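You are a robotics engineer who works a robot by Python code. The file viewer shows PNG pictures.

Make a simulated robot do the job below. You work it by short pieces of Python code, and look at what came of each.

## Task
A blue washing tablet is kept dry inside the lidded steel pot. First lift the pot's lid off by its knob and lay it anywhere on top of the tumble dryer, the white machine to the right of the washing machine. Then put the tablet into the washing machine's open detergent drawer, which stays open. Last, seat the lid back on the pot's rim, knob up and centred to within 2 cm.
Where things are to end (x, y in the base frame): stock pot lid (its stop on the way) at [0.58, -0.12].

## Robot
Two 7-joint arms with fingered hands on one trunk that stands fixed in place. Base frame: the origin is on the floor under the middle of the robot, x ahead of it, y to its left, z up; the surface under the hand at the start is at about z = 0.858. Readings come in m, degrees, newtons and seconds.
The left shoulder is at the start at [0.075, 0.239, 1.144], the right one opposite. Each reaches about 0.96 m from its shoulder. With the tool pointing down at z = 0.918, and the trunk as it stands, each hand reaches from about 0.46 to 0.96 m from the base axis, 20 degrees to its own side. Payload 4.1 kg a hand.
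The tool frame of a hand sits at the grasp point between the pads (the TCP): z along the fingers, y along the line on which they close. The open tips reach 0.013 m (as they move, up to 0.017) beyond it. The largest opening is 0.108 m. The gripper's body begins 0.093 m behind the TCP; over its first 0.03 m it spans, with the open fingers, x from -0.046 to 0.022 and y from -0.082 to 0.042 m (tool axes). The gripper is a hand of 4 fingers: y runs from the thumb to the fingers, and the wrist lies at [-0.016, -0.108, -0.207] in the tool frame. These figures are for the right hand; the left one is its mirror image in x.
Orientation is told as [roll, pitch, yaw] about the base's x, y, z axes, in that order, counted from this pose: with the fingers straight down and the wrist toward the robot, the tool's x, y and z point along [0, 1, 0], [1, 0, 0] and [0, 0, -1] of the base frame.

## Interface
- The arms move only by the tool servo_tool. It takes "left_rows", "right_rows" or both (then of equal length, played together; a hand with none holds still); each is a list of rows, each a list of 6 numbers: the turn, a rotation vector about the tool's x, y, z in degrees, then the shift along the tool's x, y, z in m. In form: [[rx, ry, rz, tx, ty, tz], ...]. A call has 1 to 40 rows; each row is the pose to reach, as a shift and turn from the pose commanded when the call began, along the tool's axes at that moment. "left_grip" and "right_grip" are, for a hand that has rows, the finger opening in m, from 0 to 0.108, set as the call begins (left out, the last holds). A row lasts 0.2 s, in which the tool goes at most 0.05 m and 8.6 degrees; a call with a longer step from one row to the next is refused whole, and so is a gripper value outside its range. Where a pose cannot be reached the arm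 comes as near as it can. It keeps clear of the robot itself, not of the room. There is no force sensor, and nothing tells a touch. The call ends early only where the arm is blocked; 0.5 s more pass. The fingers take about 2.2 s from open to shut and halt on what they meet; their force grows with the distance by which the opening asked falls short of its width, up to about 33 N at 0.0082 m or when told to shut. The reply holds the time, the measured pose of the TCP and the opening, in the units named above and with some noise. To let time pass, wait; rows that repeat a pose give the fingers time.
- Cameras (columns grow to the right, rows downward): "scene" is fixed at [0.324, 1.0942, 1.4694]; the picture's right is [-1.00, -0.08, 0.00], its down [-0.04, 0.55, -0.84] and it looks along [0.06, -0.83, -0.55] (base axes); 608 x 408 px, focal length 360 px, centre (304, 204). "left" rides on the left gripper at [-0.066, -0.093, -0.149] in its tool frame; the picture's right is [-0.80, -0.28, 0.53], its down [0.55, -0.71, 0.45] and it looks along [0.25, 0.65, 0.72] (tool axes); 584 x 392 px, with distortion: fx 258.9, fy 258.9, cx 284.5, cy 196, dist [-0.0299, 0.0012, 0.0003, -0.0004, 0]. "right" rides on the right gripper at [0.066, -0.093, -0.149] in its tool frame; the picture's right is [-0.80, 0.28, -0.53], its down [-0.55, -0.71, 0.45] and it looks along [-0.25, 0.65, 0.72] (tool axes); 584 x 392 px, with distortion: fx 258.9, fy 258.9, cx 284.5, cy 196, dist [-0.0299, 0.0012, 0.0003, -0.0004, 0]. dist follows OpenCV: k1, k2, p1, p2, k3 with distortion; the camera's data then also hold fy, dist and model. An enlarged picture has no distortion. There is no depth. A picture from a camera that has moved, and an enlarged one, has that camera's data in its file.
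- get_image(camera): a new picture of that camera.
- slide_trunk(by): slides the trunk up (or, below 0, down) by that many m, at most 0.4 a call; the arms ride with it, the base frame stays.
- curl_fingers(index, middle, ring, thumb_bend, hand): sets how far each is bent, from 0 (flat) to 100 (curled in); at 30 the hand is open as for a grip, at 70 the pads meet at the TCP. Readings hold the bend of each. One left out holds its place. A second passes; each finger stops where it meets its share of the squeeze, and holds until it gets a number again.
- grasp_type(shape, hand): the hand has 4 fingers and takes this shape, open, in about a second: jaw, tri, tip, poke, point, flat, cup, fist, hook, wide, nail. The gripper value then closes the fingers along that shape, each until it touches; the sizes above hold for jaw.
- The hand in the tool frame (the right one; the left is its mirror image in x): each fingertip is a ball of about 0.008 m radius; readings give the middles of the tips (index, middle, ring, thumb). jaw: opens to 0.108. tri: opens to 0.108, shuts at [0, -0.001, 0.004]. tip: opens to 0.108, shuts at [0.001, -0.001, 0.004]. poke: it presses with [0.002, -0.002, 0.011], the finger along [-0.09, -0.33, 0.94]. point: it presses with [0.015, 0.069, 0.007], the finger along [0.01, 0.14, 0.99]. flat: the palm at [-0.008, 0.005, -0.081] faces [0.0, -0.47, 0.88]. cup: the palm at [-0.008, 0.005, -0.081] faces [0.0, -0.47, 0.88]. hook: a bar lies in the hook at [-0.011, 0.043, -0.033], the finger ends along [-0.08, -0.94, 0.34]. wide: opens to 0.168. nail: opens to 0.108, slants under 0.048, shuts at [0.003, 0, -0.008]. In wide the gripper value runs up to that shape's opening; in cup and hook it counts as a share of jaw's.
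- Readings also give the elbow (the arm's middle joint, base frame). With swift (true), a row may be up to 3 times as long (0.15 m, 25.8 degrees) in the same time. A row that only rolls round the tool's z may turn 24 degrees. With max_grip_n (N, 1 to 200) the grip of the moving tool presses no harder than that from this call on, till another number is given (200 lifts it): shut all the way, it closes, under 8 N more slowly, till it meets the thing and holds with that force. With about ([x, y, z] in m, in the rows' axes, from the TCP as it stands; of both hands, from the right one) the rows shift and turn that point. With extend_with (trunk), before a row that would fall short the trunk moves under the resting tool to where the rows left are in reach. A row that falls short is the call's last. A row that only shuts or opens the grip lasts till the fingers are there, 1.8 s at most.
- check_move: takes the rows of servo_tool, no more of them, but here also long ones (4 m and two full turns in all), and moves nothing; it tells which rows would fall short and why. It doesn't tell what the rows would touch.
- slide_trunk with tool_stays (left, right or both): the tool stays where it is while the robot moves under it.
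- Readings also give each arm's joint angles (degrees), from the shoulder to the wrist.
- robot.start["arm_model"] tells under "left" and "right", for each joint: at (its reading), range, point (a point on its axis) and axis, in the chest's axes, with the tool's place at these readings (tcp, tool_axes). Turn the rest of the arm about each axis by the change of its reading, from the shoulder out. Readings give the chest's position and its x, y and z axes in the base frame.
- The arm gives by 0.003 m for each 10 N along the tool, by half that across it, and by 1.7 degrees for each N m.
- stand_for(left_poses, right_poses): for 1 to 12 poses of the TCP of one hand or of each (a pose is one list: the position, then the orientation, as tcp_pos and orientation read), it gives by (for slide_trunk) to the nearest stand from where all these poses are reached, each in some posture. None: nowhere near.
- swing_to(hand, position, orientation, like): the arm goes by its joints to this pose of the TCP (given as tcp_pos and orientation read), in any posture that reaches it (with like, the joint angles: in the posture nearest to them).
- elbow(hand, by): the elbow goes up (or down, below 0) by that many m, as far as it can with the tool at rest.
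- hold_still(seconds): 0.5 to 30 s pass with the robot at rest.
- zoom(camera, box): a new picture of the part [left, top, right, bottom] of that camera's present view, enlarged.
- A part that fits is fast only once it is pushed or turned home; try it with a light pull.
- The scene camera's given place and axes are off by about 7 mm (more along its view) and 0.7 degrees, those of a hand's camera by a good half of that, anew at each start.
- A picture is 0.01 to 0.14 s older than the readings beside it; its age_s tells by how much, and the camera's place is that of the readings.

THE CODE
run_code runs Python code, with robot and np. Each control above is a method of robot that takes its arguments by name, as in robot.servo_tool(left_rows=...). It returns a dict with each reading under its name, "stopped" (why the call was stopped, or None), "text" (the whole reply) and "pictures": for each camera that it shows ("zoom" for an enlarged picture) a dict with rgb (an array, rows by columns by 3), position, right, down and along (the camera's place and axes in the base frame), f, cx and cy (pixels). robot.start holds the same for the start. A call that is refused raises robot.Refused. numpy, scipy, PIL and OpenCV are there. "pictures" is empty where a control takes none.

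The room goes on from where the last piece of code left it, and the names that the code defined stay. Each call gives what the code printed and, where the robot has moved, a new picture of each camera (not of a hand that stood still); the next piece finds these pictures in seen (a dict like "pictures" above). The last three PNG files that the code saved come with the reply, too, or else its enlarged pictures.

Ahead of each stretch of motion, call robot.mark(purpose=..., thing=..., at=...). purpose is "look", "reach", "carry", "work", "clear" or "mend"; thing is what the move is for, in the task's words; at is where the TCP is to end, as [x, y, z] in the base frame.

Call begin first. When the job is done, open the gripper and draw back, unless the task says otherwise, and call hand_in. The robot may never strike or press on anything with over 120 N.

Request:
begin()

```text
The code runs in /workdir/runs/start0.
time: 0.0
left_tcp_pos: [0.4522, 0.5017, 1.2796]
left_orientation: [-0.1, 0.1, 0.0]
left_opening: 0.1075
left_shape: jaw
left_bend: [30.0, 30.0, 30.0, 30.0]
left_fingertips: [[-0.0093, 0.0607, 0.004], [0.0096, 0.0604, 0.0042], [0.0289, 0.0619, 0.0005], [0.0073, -0.0609, 0.0025]]
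left_joint angles: [12.7, 103.7, 35.7, 110.9, 103.5, -95.7, 31.5]
left_elbow: [0.1039, 0.6039, 1.2564]
right_tcp_pos: [0.6624, 0.0078, 1.2814]
right_orientation: [0.0, 0.2, 0.0]
right_opening: 0.1075
right_shape: jaw
right_bend: [30.0, 30.0, 30.0, 30.0]
right_fingertips: [[0.0086, 0.062, 0.004], [-0.0096, 0.0626, 0.0039], [-0.0275, 0.0625, 0.0005], [-0.0068, -0.0604, 0.0021]]
right_joint angles: [114.9, 38.5, -64.2, 65.4, -100.0, 94.3, -128.9]
right_elbow: [0.4161, -0.2875, 1.3676]
trunk travel left (down, up): [-0.65, 0.29]
chest position: [0.0028, 0.0021, 1.143]
chest axes: [[1.0, -0.0002, -0.0035], [0.0002, 1.0, -0.0019], [0.0035, 0.0019, 1.0]]
at 0 s; pictures: scene, right, left
```

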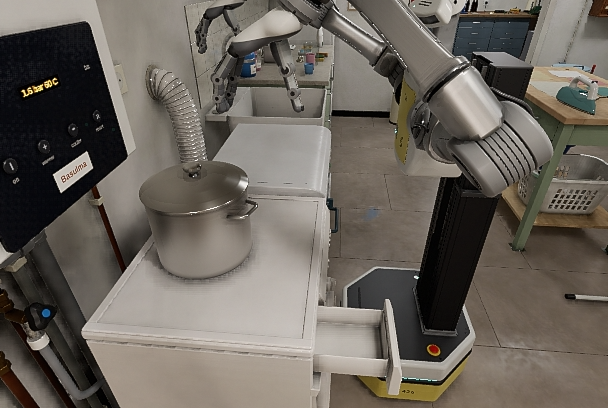

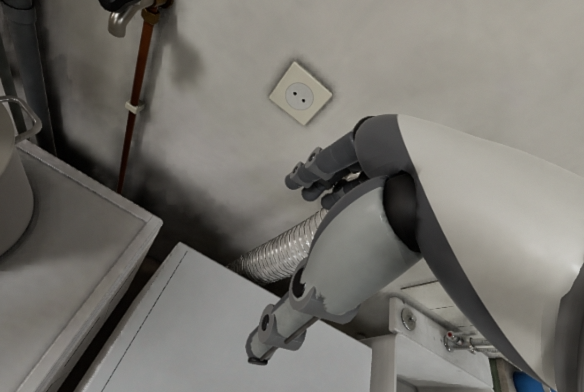

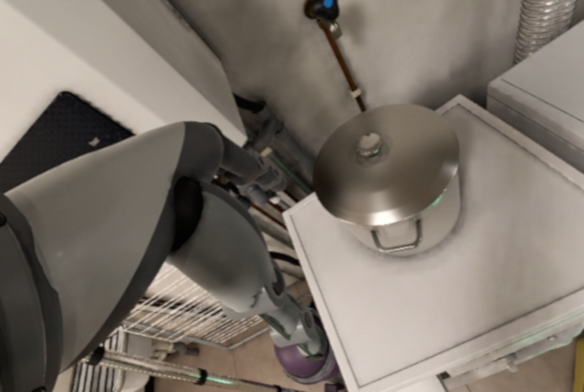

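```python
import numpy as np, cv2, json
from PIL import Image
S=robot.start
print(S.keys())
for k,p in S['pictures'].items():
    print(k,{a:(np.round(b,4).tolist() if isinstance(b,(list,np.ndarray)) else b) for a,b in p.items() if a!='rgb'})
print(S['arm_model'])
z1=robot.zoom(camera='scene',box=[120,140,280,290])
z2=robot.zoom(camera='scene',box=[290,280,430,408])
z3=robot.zoom(camera='left',box=[300,90,480,270])
for z in (z1,z2,z3):
    p=z['pictures']['zoom']
    print({a:(np.round(b,4).tolist() if isinstance(b,(list,np.ndarray)) else b) for a,b in p.items() if a!='rgb'},p['rgb'].shape)
```

```text
dict_keys(['stopped', 'text', 'time', 'left_tcp_pos', 'left_orientation', 'left_opening', 'left_shape', 'left_bend', 'left_fingertips', 'left_joint angles', 'left_elbow', 'right_tcp_pos', 'right_orientation', 'right_opening', 'right_shape', 'right_bend', 'right_fingertips', 'right_joint angles', 'right_elbow', 'trunk travel left (down, up)', 'chest position', 'chest axes', 'pictures', 'arm_model'])
scene {'position': [0.324, 1.0942, 1.4694], 'right': [-0.9971, -0.0765, 0.0], 'down': [-0.0419, 0.5457, -0.8369], 'along': [0.064, -0.8345, -0.5473], 'f': 360.1, 'cx': 304.0, 'cy': 204.0, 'age_s': 0.023}
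right {'position': [0.5708, 0.0737, 1.4308], 'right': [0.2849, -0.7981, 0.531], 'down': [-0.706, -0.5494, -0.4469], 'along': [0.6483, -0.2476, -0.72], 'f': 258.9, 'cx': 284.5, 'cy': 196.0, 'fy': 258.9, 'dist': [-0.0299, 0.0012, 0.0003, -0.0004, 0.0], 'model': 'radial', 'age_s': 0.028}
left {'position': [0.3598, 0.436, 1.4286], 'right': [-0.285, -0.7978, -0.5314], 'down': [-0.7053, 0.5499, -0.4473], 'along': [0.6491, 0.2472, -0.7194], 'f': 258.9, 'cx': 284.5, 'cy': 196.0, 'fy': 258.9, 'dist': [-0.0299, 0.0012, 0.0003, -0.0004, 0.0], 'model': 'radial', 'age_s': 0.039}
{'left': {'at': [12.67, 103.74, 35.73, 110.88, 103.52, -95.72, 31.52], 'range': [[-66.0, 170.0], [-23.0, 147.0], [-147.0, 147.0], [2.0, 144.0], [-164.0, 164.0], [-115.0, 115.0], [-172.0, 172.0]], 'point': [[0.0661, 0.1635, 0.0008], [0.0708, 0.2369, 0.0015], [0.0722, 0.3484, 0.0292], [0.0964, 0.6026, 0.1166], [0.1691, 0.5739, 0.1944], [0.3339, 0.5122, 0.3482], [0.3673, 0.5123, 0.3045]], 'axis': [[0.001, -0.9548, -0.2973], [0.9749, -0.0652, 0.2128], [-0.0124, -0.9705, -0.2408], [0.7497, 0.1504, -0.6445], [-0.6138, 0.522, -0.5922], [-0.4158, -0.8515, -0.3196], [-0.6066, -0.0022, 0.795]], 'slides': [False, False, False, False, False, False, False], 'tcp': [0.4434, 0.4966, 0.1418], 'tool_axes': [[0.0001, 1.0, 0.0029], [1.0, -0.0001, 0.0059], [0.0059, 0.0029, -1.0]]}, 'right': {'at': [114.86, 38.45, -64.15, 65.38, -99.96, 94.25, -128.93], 'range': [[-66.0, 170.0], [-23.0, 147.0], [-147.0, 147.0], [2.0, 144.0], [-164.0, 164.0], [-115.0, 115.0], [-172.0, 172.0]], 'point': [[0.0661, -0.1678, 0.0002], [0.0857, -0.2323, 0.0297], [0.1826, -0.259, 0.0853], [0.4123, -0.2908, 0.2233], [0.483, -0.2282, 0.2803], [0.5444, -0.0133, 0.3487], [0.5777, -0.0132, 0.3049]], 'axis': [[-0.001, -0.9559, 0.2937], [0.4234, -0.2665, -0.8659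], [0.8439, -0.2316, 0.4839], [-0.5247, -0.1681, 0.8345], [0.4534, 0.7746, 0.441], [-0.6189, 0.6296, -0.4696], [0.606, 0.0025, -0.7954]], 'slides': [False, False, False, False, False, False, False], 'tcp': [0.6537, 0.0035, 0.1423], 'tool_axes': [[-0.0002, 1.0, 0.0029], [1.0, 0.0002, 0.0053], [0.0053, 0.003, -1.0]]}}
{'position': [0.324, 1.0942, 1.4694], 'right': [-0.9971, -0.0765, 0.0], 'down': [-0.0419, 0.5457, -0.8369], 'along': [0.064, -0.8345, -0.5473], 'f': 979.5, 'cx': 586.9, 'cy': 174.1, 'age_s': 0.023} (408, 608, 3)
{'position': [0.324, 1.0942, 1.4694], 'right': [-0.9971, -0.0765, 0.0], 'down': [-0.0419, 0.5457, -0.8369], 'along': [0.064, -0.8345, -0.5473], 'f': 1147.9, 'cx': 125.5, 'cy': -242.2, 'age_s': 0.023} (408, 608, 3)
{'position': [0.3598, 0.436, 1.4286], 'right': [-0.285, -0.7978, -0.5314], 'down': [-0.7053, 0.5499, -0.4473], 'along': [0.6491, 0.2472, -0.7194], 'f': 550.9, 'cx': 62.4, 'cy': 230.9, 'age_s': 0.039} (391, 584, 3)
at 0 s; pictures: 002_zoom.png, 003_zoom.png, 004_zoom.png
```

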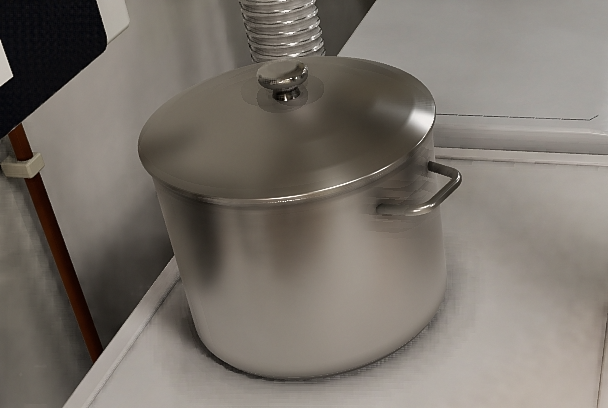

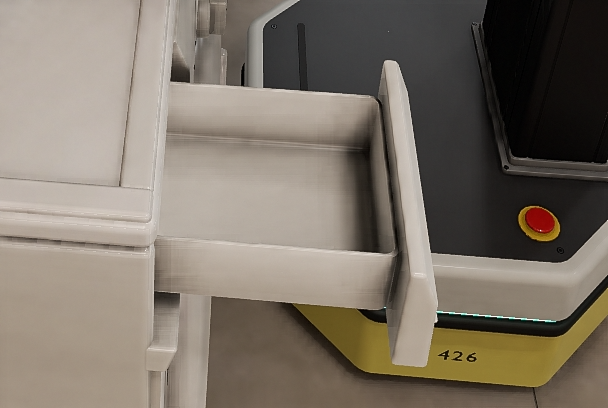

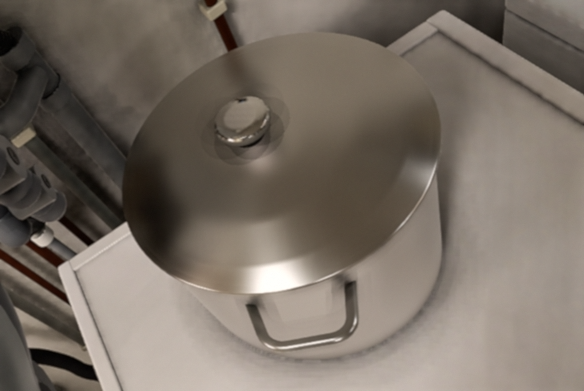

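```python
def ray(p,u,v):
    f=p['f']
    if 'dist' in p and p['dist'] is not None:
        K=np.array([[f,0,p['cx']],[0,p.get('fy',f),p['cy']],[0,0,1]])
        x,y=cv2.undistortPoints(np.array([[[u,v]]],float),K,np.array(p['dist'],float))[0,0]
    else: x,y=(u-p['cx'])/f,(v-p['cy'])/f
    d=x*np.array(p['right'])+y*np.array(p['down'])+np.array(p['along'])
    return np.array(p['position'],float),d/np.linalg.norm(d)
def tri(*rs):
    A=np.zeros((3,3));b=np.zeros(3)
    for o,d in rs:
        M=np.eye(3)-np.outer(d,d);A+=M;b+=M@o
    X=np.linalg.solve(A,b)
    return X,[float(np.linalg.norm((np.eye(3)-np.outer(d,d))@(X-o))) for o,d in rs]
def onz(p,u,v,z):
    o,d=ray(p,u,v);return o+d*(z-o[2])/d[2]
def proj(p,X):
    X=np.atleast_2d(X)-np.array(p['position'])
    c=np.stack([X@np.array(p['right']),X@np.array(p['down']),X@np.array(p['along'])],1)
    x=c[:,0]/c[:,2];y=c[:,1]/c[:,2]
    if 'dist' in p and p['dist'] is not None:
        k1,k2,p1,p2,k3=p['dist'];r=x*x+y*y;g=1+k1*r+k2*r*r
        x,y=x*g+2*p1*x*y+p2*(r+2*x*x),y*g+p1*(r+2*y*y)+2*p2*x*y
    return np.stack([x*p['f']+p['cx'],y*p['f']+p['cy']],1)
np.set_printoptions(precision=4,suppress=True)
P1,P2,P3=[z['pictures']['zoom'] for z in (z1,z2,z3)]
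SC,R0,L0=[S['pictures'][k] for k in('scene','right','left')]
print('knob top',tri(ray(P1,281,70),ray(P3,242,116)))
print('washer back left',tri(ray(SC,82,331),ray(L0,283,212)))
print('washer back right',tri(ray(R0,163,221),ray(L0,461,95)))
for n,u in dict(bl=(82,331),fl=(313,348),fr=(326,198)).items(): print(n,onz(SC,*u,0.858))
print(onz(L0,283,212,.858),onz(L0,461,95,.858),onz(R0,163,221,.858))
print('dryer corner',tri(ray(R0,181,242),ray(L0,488,84)))
zk1=robot.zoom(camera='scene',box=[170,150,230,190])['pictures']['zoom']
zk2=robot.zoom(camera='left',box=[340,122,404,166])['pictures']['zoom']
zd=robot.zoom(camera='scene',box=[190,100,370,220])['pictures']['zoom']
```

```text
knob top (array([0.6397, 0.3844, 1.0997]), [0.007148979514726783, 0.007148979514726564])
washer back left (array([0.8196, 0.6554, 0.853 ]), [0.007715124205015954, 0.007715124205016195])
washer back right (array([0.8132, 0.1138, 0.8697]), [0.004026446266572167, 0.004026446266572138])
bl [0.8058 0.6625 0.858 ]
fl [0.3395 0.6657 0.858 ]
fr [0.3283 0.1218 0.858 ]
[0.8255 0.6552 0.858 ] [0.8181 0.1061 0.858 ] [0.8222 0.1166 0.858 ]
dryer corner (array([0.7947, 0.0586, 0.8684]), [0.0025886312924598047, 0.002588631292459803])
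at 0 s; pictures: 005_zoom.png, 006_zoom.png, 007_zoom.png
```

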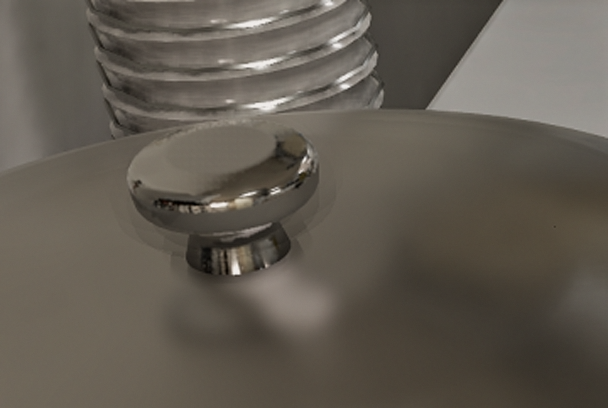

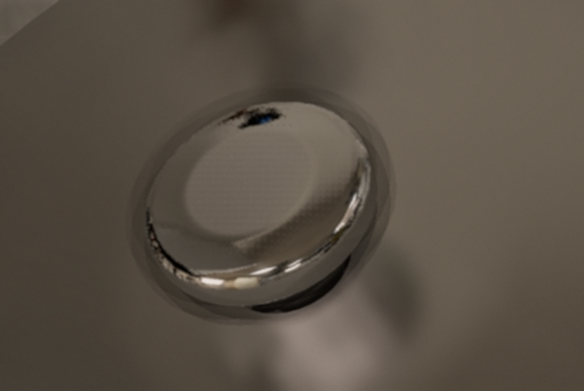

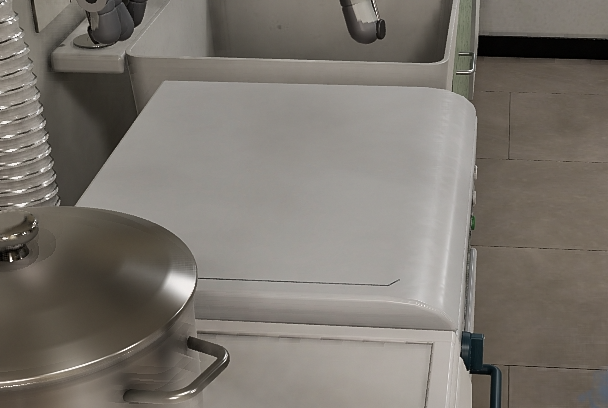

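```python
from scipy.spatial.transform import Rotation as Rot
R00=np.array([[0,1,0],[1,0,0],[0,0,-1.]]).T
def Rof(o): return Rot.from_euler('xyz',o,degrees=True).as_matrix()@R00
def tips(r,h):
    return np.array(r[h+'_tcp_pos'])+np.array(r[h+'_fingertips'])@Rof(r[h+'_orientation']).T
def draw(p,pts,name,s=1,col=(255,0,0),r=2):
    im=cv2.resize(np.ascontiguousarray(p['rgb']),None,fx=s,fy=s,interpolation=cv2.INTER_CUBIC)
    for u,v in proj(p,pts):
        if abs(u)<5000 and abs(v)<5000: cv2.circle(im,(int(round((u+.5)*s-.5)),int(round((v+.5)*s-.5))),r,col,-1)
    Image.fromarray(im).save(name)
zh=robot.zoom(camera='scene',box=[170,10,330,130])['pictures']['zoom']
T=np.vstack([tips(S,'left'),tips(S,'right')]);print(T);print(proj(zh,T))
draw(zh,T,'a.png',2)
draw(L0,tips(S,'left'),'b.png',2)
draw(R0,tips(S,'right'),'c.png',2)
```

```text
[[ 0.5129  0.4924  1.2755]
 [ 0.5126  0.5113  1.2753]
 [ 0.5141  0.5306  1.2789]
 [ 0.3913  0.509   1.2772]
 [ 0.7244  0.0164  1.2772]
 [ 0.725  -0.0018  1.2773]
 [ 0.7249 -0.0197  1.2807]
 [ 0.602   0.001   1.2795]]
[[206.7538 316.0994]
 [197.1587 328.5029]
 [182.022  333.7896]
 [441.8634 329.2426]
 [111.1311 131.8498]
 [117.5245 127.7518]
 [123.7801 119.7328]
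 [258.4    127.5759]]
at 0 s; pictures: a.png, b.png, c.png
```

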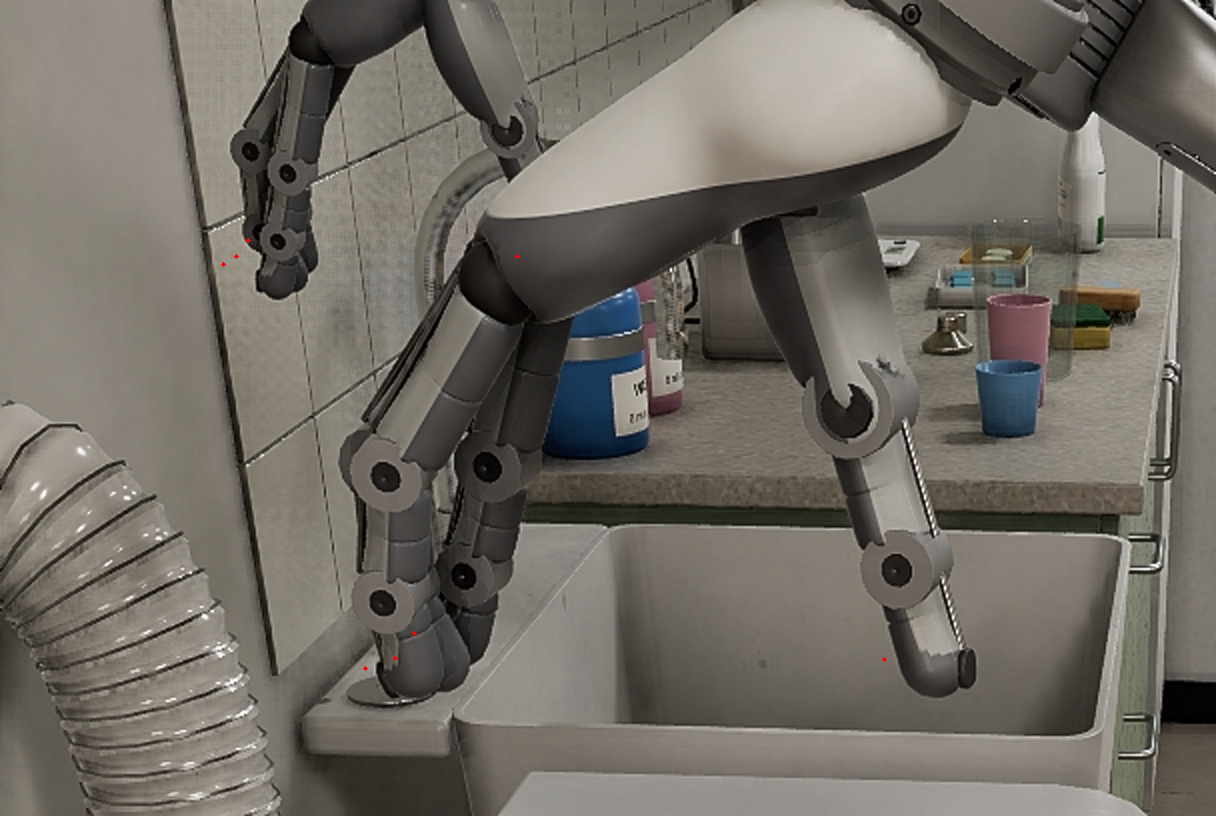

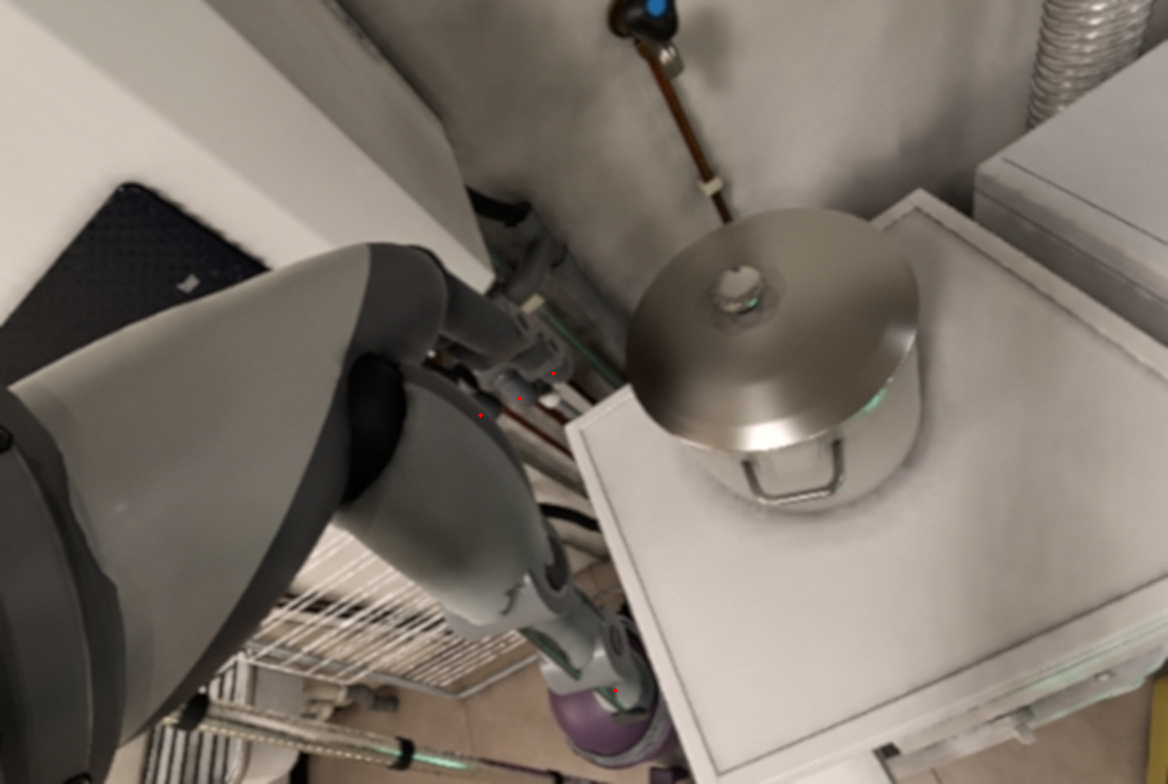

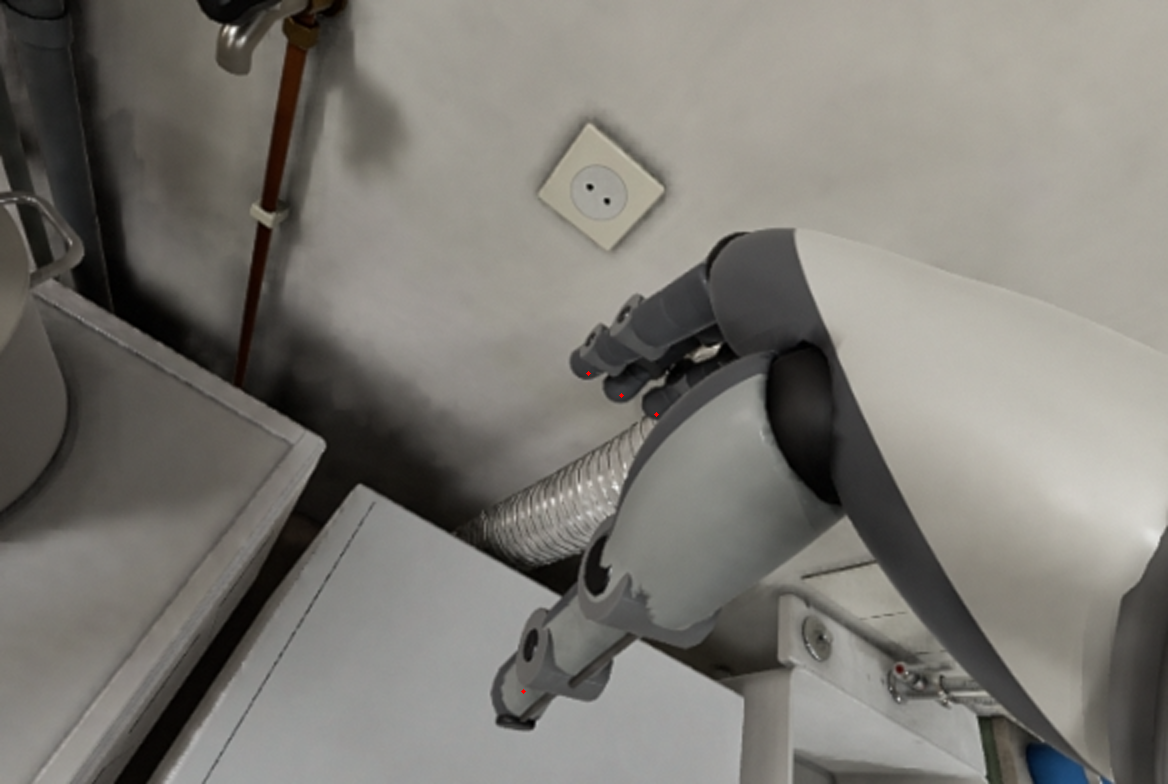

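```python
from scipy.optimize import least_squares
CAL={'scene':np.zeros(6),'left':np.zeros(6),'right':np.zeros(6)}
def fix(p,cam,c=None):
    c=CAL[cam] if c is None else c
    A=np.array([p['right'],p['down'],p['along']]).T
    B=A@Rot.from_rotvec(c[:3]).as_matrix()
    q=dict(p);q['right'],q['down'],q['along']=B.T;q['position']=np.array(p['position'])+A@c[3:]
    return q
h2=lambda u,v:((u+.5)/2-.5,(v+.5)/2-.5)
TL,TR=tips(S,'left'),tips(S,'right')
known=[('scene',zh,TL[3],h2(931,668),2),('scene',zh,TL[2],h2(412,669),2),('scene',zh,TL[1],h2(444,664),3),('scene',zh,TL[0],h2(466,636),3),
 ('scene',zh,TR[0],h2(275,280),2),
 ('right',R0,TR[0],h2(586,363),1.5),('right',R0,TR[1],h2(621,386),1.5),('right',R0,TR[2],h2(658,403),2),('right',R0,TR[3],h2(517,692),3),
 ('left',L0,TL[0],h2(556,368),2),('left',L0,TL[1],h2(521,392),2),('left',L0,TL[3],h2(620,688),3)]
pts={'knob':[('scene',zk1,(222,150),4),('left',zk2,(249,182),4)],
 'wbl':[('scene',SC,(82,331),1),('left',L0,(283,213),1)],
 'wbr':[('right',R0,(163,221),1),('left',L0,(460,94),1)],
 'dbl':[('right',R0,(180,242),1),('left',L0,(488,83),1)]}
def BA(known,pts,zpri={}):
    names=list(pts);cams=list(CAL)
    x0=np.concatenate([CAL[c] for c in cams]+[tri(*[ray(fix(p,c),*uv) for c,p,uv,s in pts[n]])[0] for n in names])
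    def res(x):
        C={c:x[6*i:6*i+6] for i,c in enumerate(cams)};r=[]
        for c in cams:
            k=1 if c=='scene' else .55
            r+=list(C[c][:3]/np.radians(.7*k))+list(C[c][3:]/(.006*k))
        for c,p,X,uv,s in known: r+=list((proj(fix(p,c,C[c]),X)[0]-uv)/s)
        for i,n in enumerate(names):
            X=x[18+3*i:21+3*i]
            for c,p,uv,s in pts[n]: r+=list((proj(fix(p,c,C[c]),X)[0]-uv)/s)
            if n in zpri: r.append((X[2]-zpri[n][0])/zpri[n][1])
        return np.array(r)
    o=least_squares(res,x0,x_scale=.01)
    for i,c in enumerate(cams): CAL[c]=o.x[6*i:6*i+6];print(c,np.degrees(CAL[c][:3]),CAL[c][3:])
    cov=np.linalg.inv(o.jac.T@o.jac);sd=np.sqrt(np.diag(cov))
    out={n:o.x[18+3*i:21+3*i] for i,n in enumerate(names)}
    for i,n in enumerate(names): print(n,out[n],sd[18+3*i:21+3*i])
    print('res',np.round(o.fun[18:],1))
    return out
W=BA(known,pts,{'wbl':(.858,.004),'wbr':(.858,.004)})
sc=fix(SC,'scene');l0=fix(L0,'left')
for n,u in dict(bl=(82,331),fl=(313,348),fr=(326,198)).items(): print(n,onz(sc,*u,0.858))
```

```text
scene [ 0.5003 -0.8381 -0.3623] [-0.0018  0.0035  0.0019]
left [-0.2717 -0.106   0.0511] [-0.0008  0.001   0.0011]
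right [-0.192  -0.0028  0.0304] [0.0006 0.003  0.0043]
knob [0.6463 0.3888 1.1017] [0.0018 0.0018 0.0017]
wbl [0.82   0.6622 0.8559] [0.0043 0.003  0.0032]
wbr [0.8194 0.112  0.8581] [0.0036 0.003  0.0037]
dbl [0.7968 0.0577 0.8609] [0.0044 0.0033 0.0069]
res [ 0.2 -0.7  0.4  0.9 -0.1 -0.2 -0.5  0.4 -0.2 -0.2  0.2  0.4 -0.2  0.2
 -0.4  0.7  0.4 -0.9 -0.2 -0.   0.2  0.2 -0.1 -0.3 -0.  -0.   0.   0.
 -0.1 -0.4 -0.2  0.4 -0.5  0.   0.1 -0.1 -0.   0.   0.  -0.1  0.1  0.1]
bl [0.8175 0.6645 0.858 ]
fl [0.3501 0.6614 0.858 ]
fr [0.3477 0.1103 0.858 ]
at 0 s; pictures: none, as the robot has not moved
```

```python
p1=fix(P1,'scene');p3=fix(P3,'left');p2=fix(P2,'scene')
rim1=[(138,150),(148,120),(180,93),(240,68),(330,56),(390,65),(425,88),(436,110),(420,146),(370,178),(300,200),(240,206),(190,197),(152,175)]
rim3=[(122,197),(135,148),(170,98),(230,53),(320,32),(390,50),(428,88),(441,135),(430,190),(390,243),(330,279),(260,295),(190,283),(140,246)]
def fitcirc(obs,x0):
    def res(x):
        r=[]
        for p,uvs in obs:
            for uv in uvs: r.append(np.linalg.norm(onz(p,*uv,x[2])[:2]-x[:2])-x[3])
        return r
    o=least_squares(res,x0);return o.x,np.round(o.fun*1000,1)
print('lid rim',fitcirc([(p1,rim1),(p3,rim3)],[.646,.389,1.05,.13]))
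k1=fix(zk1,'scene');k2=fix(zk2,'left')
print('knob',fitcirc([(k1,[(127,185),(319,170),(140,148),(300,135)]),(k2,[(146,225),(371,170),(200,129),(330,115)])],[.646,.389,1.095,.02]))
for z in (1.07,1.075,1.08): print('stem',z,onz(k1,186,258,z),onz(k1,291,245,z),onz(k1,235,275,z))
base1=[(200,342),(235,369),(290,379),(350,369),(410,338),(440,300)]
print([onz(p1,*u,.858) for u in base1])
print('handle',tri(ray(p1,420,211),ray(p3,272,345)),tri(ray(p1,458,177),ray(p3,350,332)))
# drawer: intersect with the washer's front plane
def onx(p,u,v,x):
    o,d=ray(p,u,v);return o+d*(x-o[0])/d[0]
def ony(p,u,v,y):
    o,d=ray(p,u,v);return o+d*(y-o[1])/d[1]
for z in(.80,.81,.82,.83,.84): print(z,[onz(p2,*u,z) for u in[(170,83),(378,97),(395,255),(157,238)]])
dd=fix(zd,'scene')
for u in[(163,81),(440,88),(430,300),(200,292),(80,200)]: print('dryer',onz(dd,*u,.861))
robot.zoom(camera='left',box=[400,290,584,392])
draw(p2,[[0,0,0]],'a.png',2)
zl=robot.zoom(camera='left',box=[400,290,584,392])['pictures']['zoom'];draw(zl,[[0,0,0]],'b.png',2)
```

```text
lid rim (array([0.6472, 0.3879, 1.0497, 0.1234]), array([ 0. ,  1.2,  2.2,  3.4,  4.5,  3.2, -1.1, -0.3,  0.3,  0. ,  2.8,
        5.3,  2.3, -0.7,  0.6, -3.8, -5.5, -1.9, -0.5, -1.4, -2.4, -2.3,
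       -0.9,  0. , -0.7, -1.1, -2.2, -1. ]))
knob (array([0.6465, 0.3893, 1.0982, 0.0209]), array([ 0.2,  1.3,  1.9, -0.6, -1.4, -0.1, -0.1, -1.2]))
stem 1.07 [0.663  0.3817 1.07  ] [0.641  0.3734 1.07  ] [0.6489 0.3887 1.07  ]
stem 1.075 [0.6587 0.3907 1.075 ] [0.6371 0.3825 1.075 ] [0.6448 0.3976 1.075 ]
stem 1.08 [0.6544 0.3997 1.08  ] [0.6331 0.3917 1.08  ] [0.6407 0.4065 1.08  ]
[array([0.7385, 0.4639, 0.858 ]), array([0.6931, 0.4946, 0.858 ]), array([0.6408, 0.5022, 0.858 ]), array([0.5925, 0.4856, 0.858 ]), array([0.5498, 0.4417, 0.858 ]), array([0.5342, 0.3866, 0.858 ])]
handle (array([0.5198, 0.4626, 1.0151]), [0.0005980415553352271, 0.0005980415553352656]) (array([0.4995, 0.4132, 1.0173]), [0.00023715418961201595, 0.0002371541896121417])
0.8 [array([0.3488, 0.5056, 0.8   ]), array([0.1959, 0.505 , 0.8   ]), array([0.1968, 0.634 , 0.8   ]), array([0.3495, 0.6355, 0.8   ])]
0.81 [array([0.3484, 0.5144, 0.81  ]), array([0.1978, 0.5139, 0.81  ]), array([0.1988, 0.6409, 0.81  ]), array([0.3491, 0.6424, 0.81  ])]
0.82 [array([0.3481, 0.5233, 0.82  ]), array([0.1998, 0.5228, 0.82  ]), array([0.2007, 0.6478, 0.82  ]), array([0.3488, 0.6493, 0.82  ])]
0.83 [array([0.3477, 0.5321, 0.83  ]), array([0.2017, 0.5316, 0.83  ]), array([0.2027, 0.6547, 0.83  ]), array([0.3484, 0.6562, 0.83  ])]
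0.84 [array([0.3474, 0.541 , 0.84  ]), array([0.2037, 0.5405, 0.84  ]), array([0.2046, 0.6616, 0.84  ]), array([0.3481, 0.6631, 0.84  ])]
dryer [ 0.7924 -0.5237  0.861 ]
dryer [ 0.4009 -0.5293  0.861 ]
dryer [0.3789 0.057  0.861 ]
dryer [0.6086 0.0613 0.861 ]
dryer [ 0.7922 -0.135   0.861 ]
at 0 s; pictures: a.png, b.png
```

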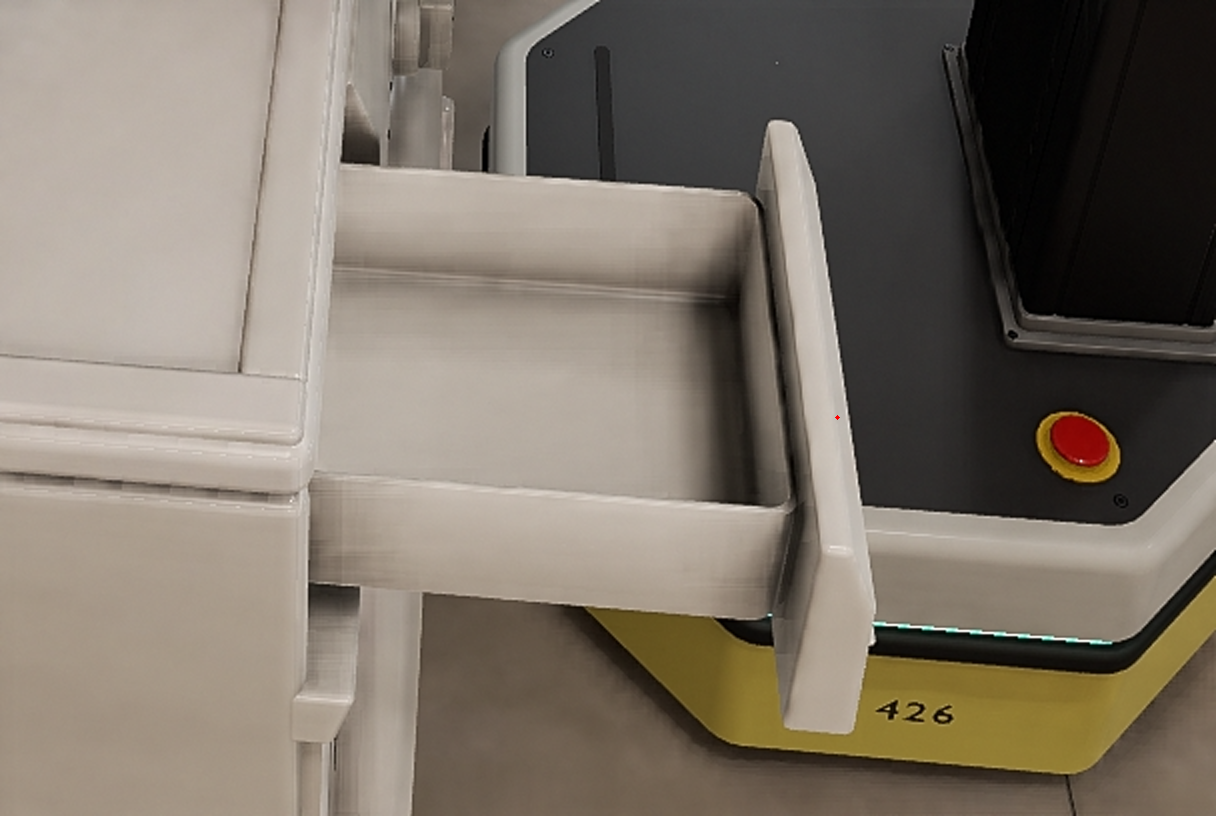

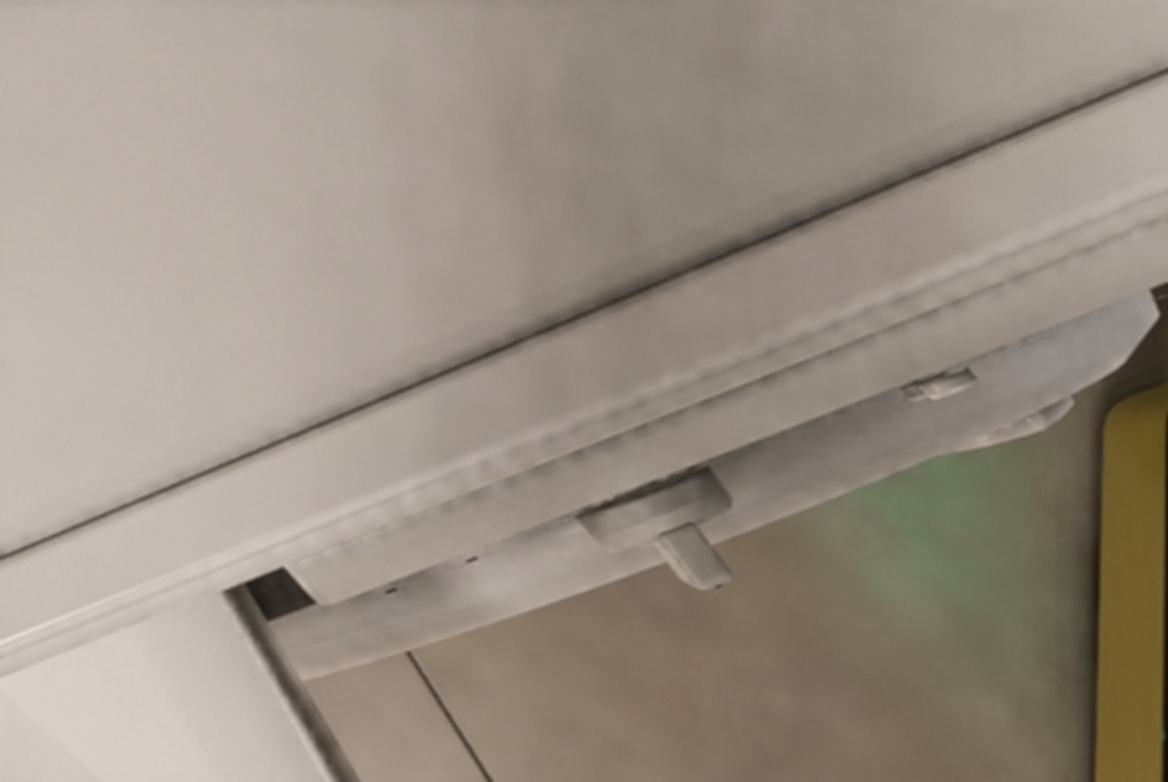

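```python
from scipy.spatial.transform import Slerp
from scipy.interpolate import CubicSpline, PchipInterpolator
CMD={h:(np.array(S[h+'_tcp_pos']),Rof(S[h+'_orientation'])) for h in('left','right')}
def eul(R): return Rot.from_matrix(R@R00.T).as_euler('xyz',degrees=True)
def rows_of(h,poses,frm=None):
    p0,Rr=frm or CMD[h]
    return [list(map(float,np.r_[Rot.from_matrix(Rr.T@R).as_rotvec(degrees=True),Rr.T@(p-p0)])) for p,R in poses]
def path(h,way,v=.035,w=6.,frm=None,n=None,ease=True):
    """smooth path through way=[(pos,euler or R)...]"""
    p0,Rr=frm or CMD[h]
    Ps=[p0]+[np.array(a,float) for a,b in way];Rs=[Rr]+[(b if np.shape(b)==(3,3) else Rof(b)) for a,b in way]
    rv=np.array([Rot.from_matrix(R@Rr.T).as_rotvec() for R in Rs]);Ps=np.array(Ps)
    seg=[max(np.linalg.norm(Ps[i+1]-Ps[i])/v,np.degrees(Rot.from_matrix(Rs[i+1]@Rs[i].T).magnitude())/w,1e-3) for i in range(len(way))]
    s=np.r_[0,np.cumsum(seg)]
    f=PchipInterpolator(s,np.c_[Ps,rv]) if len(way)>1 else (lambda t:np.c_[Ps,rv][0]+np.outer(t/s[-1],np.diff(np.c_[Ps,rv],axis=0)[0]))
    N=n or int(np.ceil(s[-1]+(2 if ease else 0)))
    wt=np.ones(N)
    if ease and N>=4: wt[[0,-1]]=.35;wt[[1,-2]]=.75
    t=np.cumsum(wt)/wt.sum()*s[-1]
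    Y=f(t)
    return [(y[:3],Rot.from_rotvec(y[3:]).as_matrix()@Rr) for y in Y]
def show(r,hs=('left','right')):
    print('t',r['time'],'stopped',r['stopped'])
    for h in hs: print(h,r[h+'_tcp_pos'],r[h+'_orientation'],'open',r[h+'_opening'],'bend',r[h+'_bend'],'q',r[h+'_joint angles'],'elbow',r[h+'_elbow'])
def go(left=None,right=None,**kw):
    global LAST
    d={h:list(p) for h,p in(('left',left),('right',right)) if p is not None}
    N=max(map(len,d.values()))
    for h in d: d[h]+= [d[h][-1]]*(N-len(d[h]))
    r=robot.servo_tool(**{h+'_rows':rows_of(h,d[h]) for h in d},**kw)
    for h in d: CMD[h]=d[h][-1]
    show(r,list(d));LAST=r
    for h in d:
        e=np.array(r[h+'_tcp_pos'])-CMD[h][0];print(h,'err',e)
    if r['stopped']: print(r['text'])
    return r
def chk(left=None,right=None):
    d={h:list(p) for h,p in(('left',left),('right',right)) if p is not None}
    N=max(map(len,d.values()))
    for h in d: d[h]+= [d[h][-1]]*(N-len(d[h]))
    r=robot.check_move(**{h+'_rows':rows_of(h,d[h]) for h in d});print(r['text']);return r
print('boiler corner',tri(ray(sc,136,147),ray(l0,246,141)),'panel',tri(ray(sc,88,22),ray(l0,65,92)))
K=np.array([.6467,.3886,1.093])
for yaw in(20,35,50):
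    way=[(K+[0,-.03,.09],[0,0,yaw]),(K,[0,0,yaw]),(K+[0,0,.06],[0,0,yaw]),([.6,.05,1.13],[0,0,yaw-20]),([.58,-.12,.905],[0,0,yaw-30])]
    print(yaw);chk(right=[(np.array(a),Rof(b)) for a,b in way])
robot.zoom(camera='scene',box=[230,0,560,210])
```

```text
boiler corner (array([0.6794, 0.5349, 1.2126]), [0.0059598931963942, 0.005959893196394114]) panel (array([0.6469, 0.6109, 1.4118]), [0.001822790773353511, 0.0018227907733533869])
20
right hand would fall short: row 1, 2, 3, 4 (row 1: the arm would meet the robot's body; short by 0.068 m and 4.0 degrees; another posture of the arm reaches the last pose; with extend_with the robot looks for a place from which the rows are in reach)
right fingertips at the last pose, as now bent (base frame): [[0.641, -0.122, 0.901], [0.639, -0.141, 0.901], [0.636, -0.159, 0.905], [0.519, -0.117, 0.903]]
35
right hand would fall short: row 1, 2, 3, 4 (row 1: the arm would meet the robot's body; short by 0.048 m and 5.0 degrees; another posture of the arm reaches the last pose; with extend_with the robot looks for a place from which the rows are in reach)
right fingertips at the last pose, as now bent (base frame): [[0.64, -0.106, 0.901], [0.642, -0.125, 0.901], [0.644, -0.143, 0.905], [0.52, -0.133, 0.903]]
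50
right hand would fall short: row 1, 2, 3, 4 (row 1: joint 7 at its end (1 is at the shoulder); short by 0.057 m and 8.0 degrees; another posture of the arm reaches the last pose; with extend_with the robot looks for a place from which the rows are in reach)
right fingertips at the last pose, as now bent (base frame): [[0.634, -0.091, 0.901], [0.641, -0.109, 0.901], [0.648, -0.126, 0.905], [0.525, -0.148, 0.903]]
at 0 s; pictures: scene, 014_zoom.png
```

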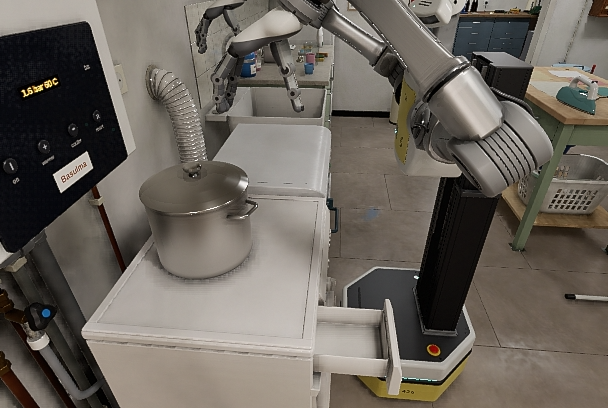

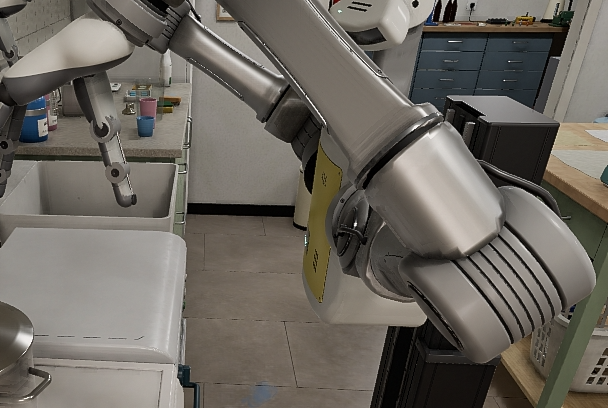

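```python
AM=S['arm_model']
def fk(h,q,chest=None,full=False):
    m=AM[h];R=np.eye(3);t=np.zeros(3);J=[]
    for i in range(7):
        a=np.array(m['axis'][i]);a/=np.linalg.norm(a);p=np.array(m['point'][i])
        J.append(R@p+t)
        Ri=Rot.from_rotvec(a*np.radians(q[i]-m['at'][i])).as_matrix()
        t=t+R@(p-Ri@p);R=R@Ri
    c=np.array(S['chest position']) if chest is None else np.array(chest)
    A=np.array(S['chest axes']).T
    P=A@(R@np.array(m['tcp'])+t)+c;Ro=A@R@np.array(m['tool_axes']).T
    return (P,Ro,np.array([A@j+c for j in J])) if full else (P,Ro)
for h in('left','right'): print(fk(h,S[h+'_joint angles'],full=True))
for yaw in(35,60,80):
  for pit in (0,):
    print('RIGHT',yaw);chk(right=path('right',[(K+[0,-.03,.09],[0,0,yaw]),(K,[0,0,yaw])]))
print('with left away')
for yaw in(35,60):
    chk(left=path('left',[([.35,.6,1.28],[0,0,20])],v=.05),right=path('right',[(K+[0,-.03,.09],[0,0,yaw]),(K,[0,0,yaw])]))
for yaw in(0,-20,-40):
    print('LEFT',yaw);chk(left=path('left',[(K+[-.02,0,.08],[0,0,yaw]),(K,[0,0,yaw]),(K+[0,0,.05],[0,0,yaw]),([.6,.1,1.11],[0,0,yaw-20]),([.58,-.12,.905],[0,0,yaw-30])],v=.045))
```

```text
(array([0.4469, 0.4989, 1.2821]), array([[ 0.0009,  1.    ,  0.0028],
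       [ 1.    , -0.0009,  0.0009],
       [ 0.0009,  0.0028, -1.    ]]), array([[0.0689, 0.1656, 1.1433],
       [0.0737, 0.239 , 1.1438],
       [0.0752, 0.3506, 1.1712],
       [0.0998, 0.605 , 1.2579],
       [0.1728, 0.5764, 1.3355],
       [0.3381, 0.515 , 1.4888],
       [0.3713, 0.515 , 1.445 ]]))
(array([0.6571, 0.0051, 1.2832]), array([[ 0.0018,  1.    ,  0.0026],
       [ 1.    , -0.0018, -0.    ],
       [-0.0001,  0.0026, -1.    ]]), array([[ 0.0689, -0.1657,  1.1433],
       [ 0.0886, -0.2302,  1.1729],
       [ 0.1856, -0.2568,  1.2282],
       [ 0.4156, -0.2886,  1.3657],
       [ 0.4865, -0.2259,  1.4223],
       [ 0.5483, -0.0109,  1.49  ],
       [ 0.5815, -0.011 ,  1.4461]]))
RIGHT 35
right hand would fall short: row 10, 11, 12, 13, 14, 15, 16 (row 10: the arm would meet the robot's body; short by 0.024 m and 2.0 degrees; no clear posture reaches the last pose from here; it does with the tool turned by [30.0, -5.0, 0.0] degrees about the base axes; with extend_with the robot looks for a place from which the rows are in reach)
right fingertips at the last pose, as now bent (base frame): [[0.691, 0.43, 1.089], [0.702, 0.415, 1.089], [0.713, 0.401, 1.093], [0.6, 0.347, 1.091]]
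RIGHT 60
right hand would fall short: row 7, 8, 9, 10, 11, 12, 13, 14, 15, 16 (row 7: joint 7 at its end (1 is at the shoulder); short by 0.011 m and 2.0 degrees; no clear posture reaches the last pose from here; it does with the tool turned by [26.0, -15.0, 0.0] degrees about the base axes; with extend_with the robot looks for a place from which the rows are in reach)
right fingertips at the last pose, as now bent (base frame): [[0.669, 0.445, 1.089], [0.686, 0.437, 1.089], [0.701, 0.428, 1.093], [0.621, 0.332, 1.091]]
RIGHT 80
right hand would fall short: row 7, 8, 9, 10, 11, 12, 13, 14, 15, 16, 17, 18, 19 (row 7: joint 7 at its end (1 is at the shoulder); short by 0.027 m and 7.0 degrees; no clear posture reaches the last pose from here; it does with the tool turned by [17.0, -25.0, 0.0] degrees about the base axes; with extend_with the robot looks for a place from which the rows are in reach)
right fingertips at the last pose, as now bent (base frame): [[0.648, 0.45, 1.089], [0.667, 0.447, 1.089], [0.684, 0.444, 1.093], [0.642, 0.327, 1.091]]
with left away
right hand would fall short: row 10, 11, 12, 13, 14, 15, 16 (row 10: the arm would meet the robot's body; short by 0.024 m and 2.0 degrees; no clear posture reaches the last pose from here; it does with the tool turned by [30.0, -5.0, 0.0] degrees about the base axes; with extend_with the robot looks for a place from which the rows are in reach)
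left fingertips at the last pose, as now bent (base frame): [[0.409, 0.611, 1.277], [0.402, 0.629, 1.277], [0.397, 0.646, 1.281], [0.289, 0.584, 1.279]]
right fingertips at the last pose, as now bent (base frame): [[0.691, 0.43, 1.089], [0.702, 0.415, 1.089], [0.713, 0.401, 1.093], [0.6, 0.347, 1.091]]
right hand would fall short: row 7, 8, 9, 10, 11, 12, 13, 14, 15, 16 (row 7: joint 7 at its end (1 is at the shoulder); short by 0.011 m and 2.0 degrees; no clear posture reaches the last pose from here; it does with the tool turned by [26.0, -15.0, 0.0] degrees about the base axes; with extend_with the robot looks for a place from which the rows are in reach)
left fingertips at the last pose, as now bent (base frame): [[0.409, 0.611, 1.277], [0.402, 0.629, 1.277], [0.397, 0.646, 1.281], [0.289, 0.584, 1.279]]
right fingertips at the last pose, as now bent (base frame): [[0.669, 0.445, 1.089], [0.686, 0.437, 1.089], [0.701, 0.428, 1.093], [0.621, 0.332, 1.091]]
LEFT 0
left hand would fall short: row 16, 17, 18, 19, 20, 21, 22, 23, 24 (row 16: joint 1, 2 at its end (1 is at the shoulder); short by 0.044 m and 3.0 degrees; another posture of the arm reaches the last pose; with extend_with the robot looks for a place from which the rows are in reach)
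left fingertips at the last pose, as now bent (base frame): [[0.628, -0.159, 0.901], [0.637, -0.143, 0.901], [0.647, -0.127, 0.905], [0.53, -0.084, 0.903]]
LEFT -20
left hand would fall short: row 16, 17, 18, 19, 20, 21, 22, 23, 24 (row 16: joint 1, 2 at its end (1 is at the shoulder); short by 0.03 m and 2.0 degrees; another posture of the arm reaches the last pose; with extend_with the robot looks for a place from which the rows are in reach)
left fingertips at the last pose, as now bent (base frame): [[0.612, -0.173, 0.901], [0.626, -0.161, 0.901], [0.641, -0.15, 0.905], [0.545, -0.07, 0.903]]
LEFT -40
left hand would fall short: row 17, 18, 19, 20, 21, 22, 23, 24, 25 (row 17: joint 1, 2 at its end (1 is at the shoulder); short by 0.036 m and 2.0 degrees; another posture of the arm reaches the last pose; with extend_with the robot looks for a place from which the rows are in reach)
left fingertips at the last pose, as now bent (base frame): [[0.592, -0.181, 0.901], [0.609, -0.175, 0.901], [0.627, -0.169, 0.905], [0.565, -0.061, 0.903]]
at 0 s; pictures: scene
```

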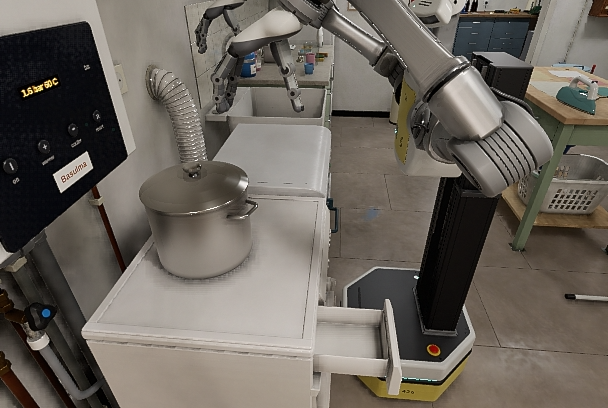

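```python
def sf(**k):
    r=robot.stand_for(**k);print(r['text'])
for yaw in(0,20,40,60):
    print('R',yaw);sf(right_poses=[list(K)+[0,0,yaw],list(K+[0,0,.04])+[0,0,yaw],[.58,-.12,.905,0,0,yaw-30]])
for yaw in(20,0,-20,-40,-60):
    print('L',yaw);sf(left_poses=[list(K)+[0,0,0],[.58,-.12,.905,0,0,yaw]])
def ik(h,P,R,q0,dz=0,reg=1e-4):
    rg=np.array(AM[h]['range']);c=np.array(S['chest position'])+[0,0,dz]
    def res(q):
        p,r=fk(h,q,c);return np.r_[p-P,.3*Rot.from_matrix(r@R.T).as_rotvec(),reg*np.radians(q-q0)]
    o=least_squares(res,np.clip(q0,rg[:,0]+3.1,rg[:,1]-3.1),bounds=(rg[:,0]+3,rg[:,1]-3),max_nfev=60)
    return o.x,np.linalg.norm(o.fun[:6])
for h,P,yaws in(('left',[.58,-.12,.905],(0,-30,-60)),('right',K,(0,30,60))):
  for yaw in yaws:
    for dz in(0,-.15,-.3):
        q,e=ik(h,np.array(P),Rof([0,0,yaw]),np.array(S[h+'_joint angles']),dz)
        print(h,yaw,dz,np.round(q),round(e,4),fk(h,q,np.array(S['chest position'])+[0,0,dz],True)[2][3])
```

```text
R 0
by: None
R 20
by: None
R 40
by: None
R 60
by: None
L 20
by: 0.0
L 0
by: 0.0
L -20
by: 0.0
L -40
by: 0.0
L -60
by: 0.0
left 0 0 [-63. 144.  61. 141.  43. -41. 117.] 0.2753 [0.2808 0.483  1.3363]
left 0 -0.15 [-63. 144.  79. 138.  61. -49. 106.] 0.2308 [0.279  0.4783 1.1947]
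left 0 -0.3 [-54. 144.  88. 132.  80. -55.  97.] 0.2175 [0.2582 0.4673 1.079 ]
left -30 0 [ 71.  24. -70. 111.  41. -81.  69.] 0.0 [0.4558 0.2825 1.0518]
left -30 -0.15 [ 86.  27. -61. 112.  58. -88.  68.] 0.0 [0.4725 0.2754 1.0113]
left -30 -0.3 [-57. 144.  88. 129.  82. -41.  70.] 0.1903 [0.2647 0.4701 1.0699]
left -60 0 [ 78.  31. -76. 109.  59. -56.  40.] 0.0 [0.4624 0.3161 1.1112]
left -60 -0.15 [ 82.  29. -55. 108.  71. -76.  33.] 0.0 [0.4691 0.2961 0.9922]
left -60 -0.3 [-60. 144.  92. 126.  99. -33.  32.] 0.1834 [0.2702 0.4728 1.0613]
right 0 0 [ 126.  -20. -144.    9.  -27.   68. -129.] 0.037 [0.3383 0.0514 1.2503]
right 0 -0.15 [ 129.  -16.   -7.    6. -161.   81. -134.] 0.0659 [0.3151 0.0388 1.1799]
right 0 -0.3 [ 137.   -9.   -2.    6. -161.   84. -138.] 0.1151 [0.2951 0.0153 1.0881]
right 30 0 [ 122.  -17. -144.    8.  -13.   59. -164.] 0.0153 [0.3596 0.034  1.2384]
right 30 -0.15 [ 132.  -11. -144.    9.   -6.   65. -166.] 0.0458 [0.3457 0.0187 1.1639]
right 30 -0.3 [ 140.   -4. -144.   10.   -1.   68. -168.] 0.096 [ 0.3253 -0.0031  1.0755]
right 60 0 [ 109.   -2.  -70.   37.  -90.   55. -169.] 0.0639 [ 0.4185 -0.0467  1.2443]
right 60 -0.15 [ 118.    1.  -61.   34.  -90.   63. -169.] 0.0907 [ 0.3988 -0.0488  1.1588]
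right 60 -0.3 [ 127.    4.  -54.   28.  -90.   68. -169.] 0.1342 [ 0.3694 -0.0515  1.066 ]
at 0 s; pictures: scene
```

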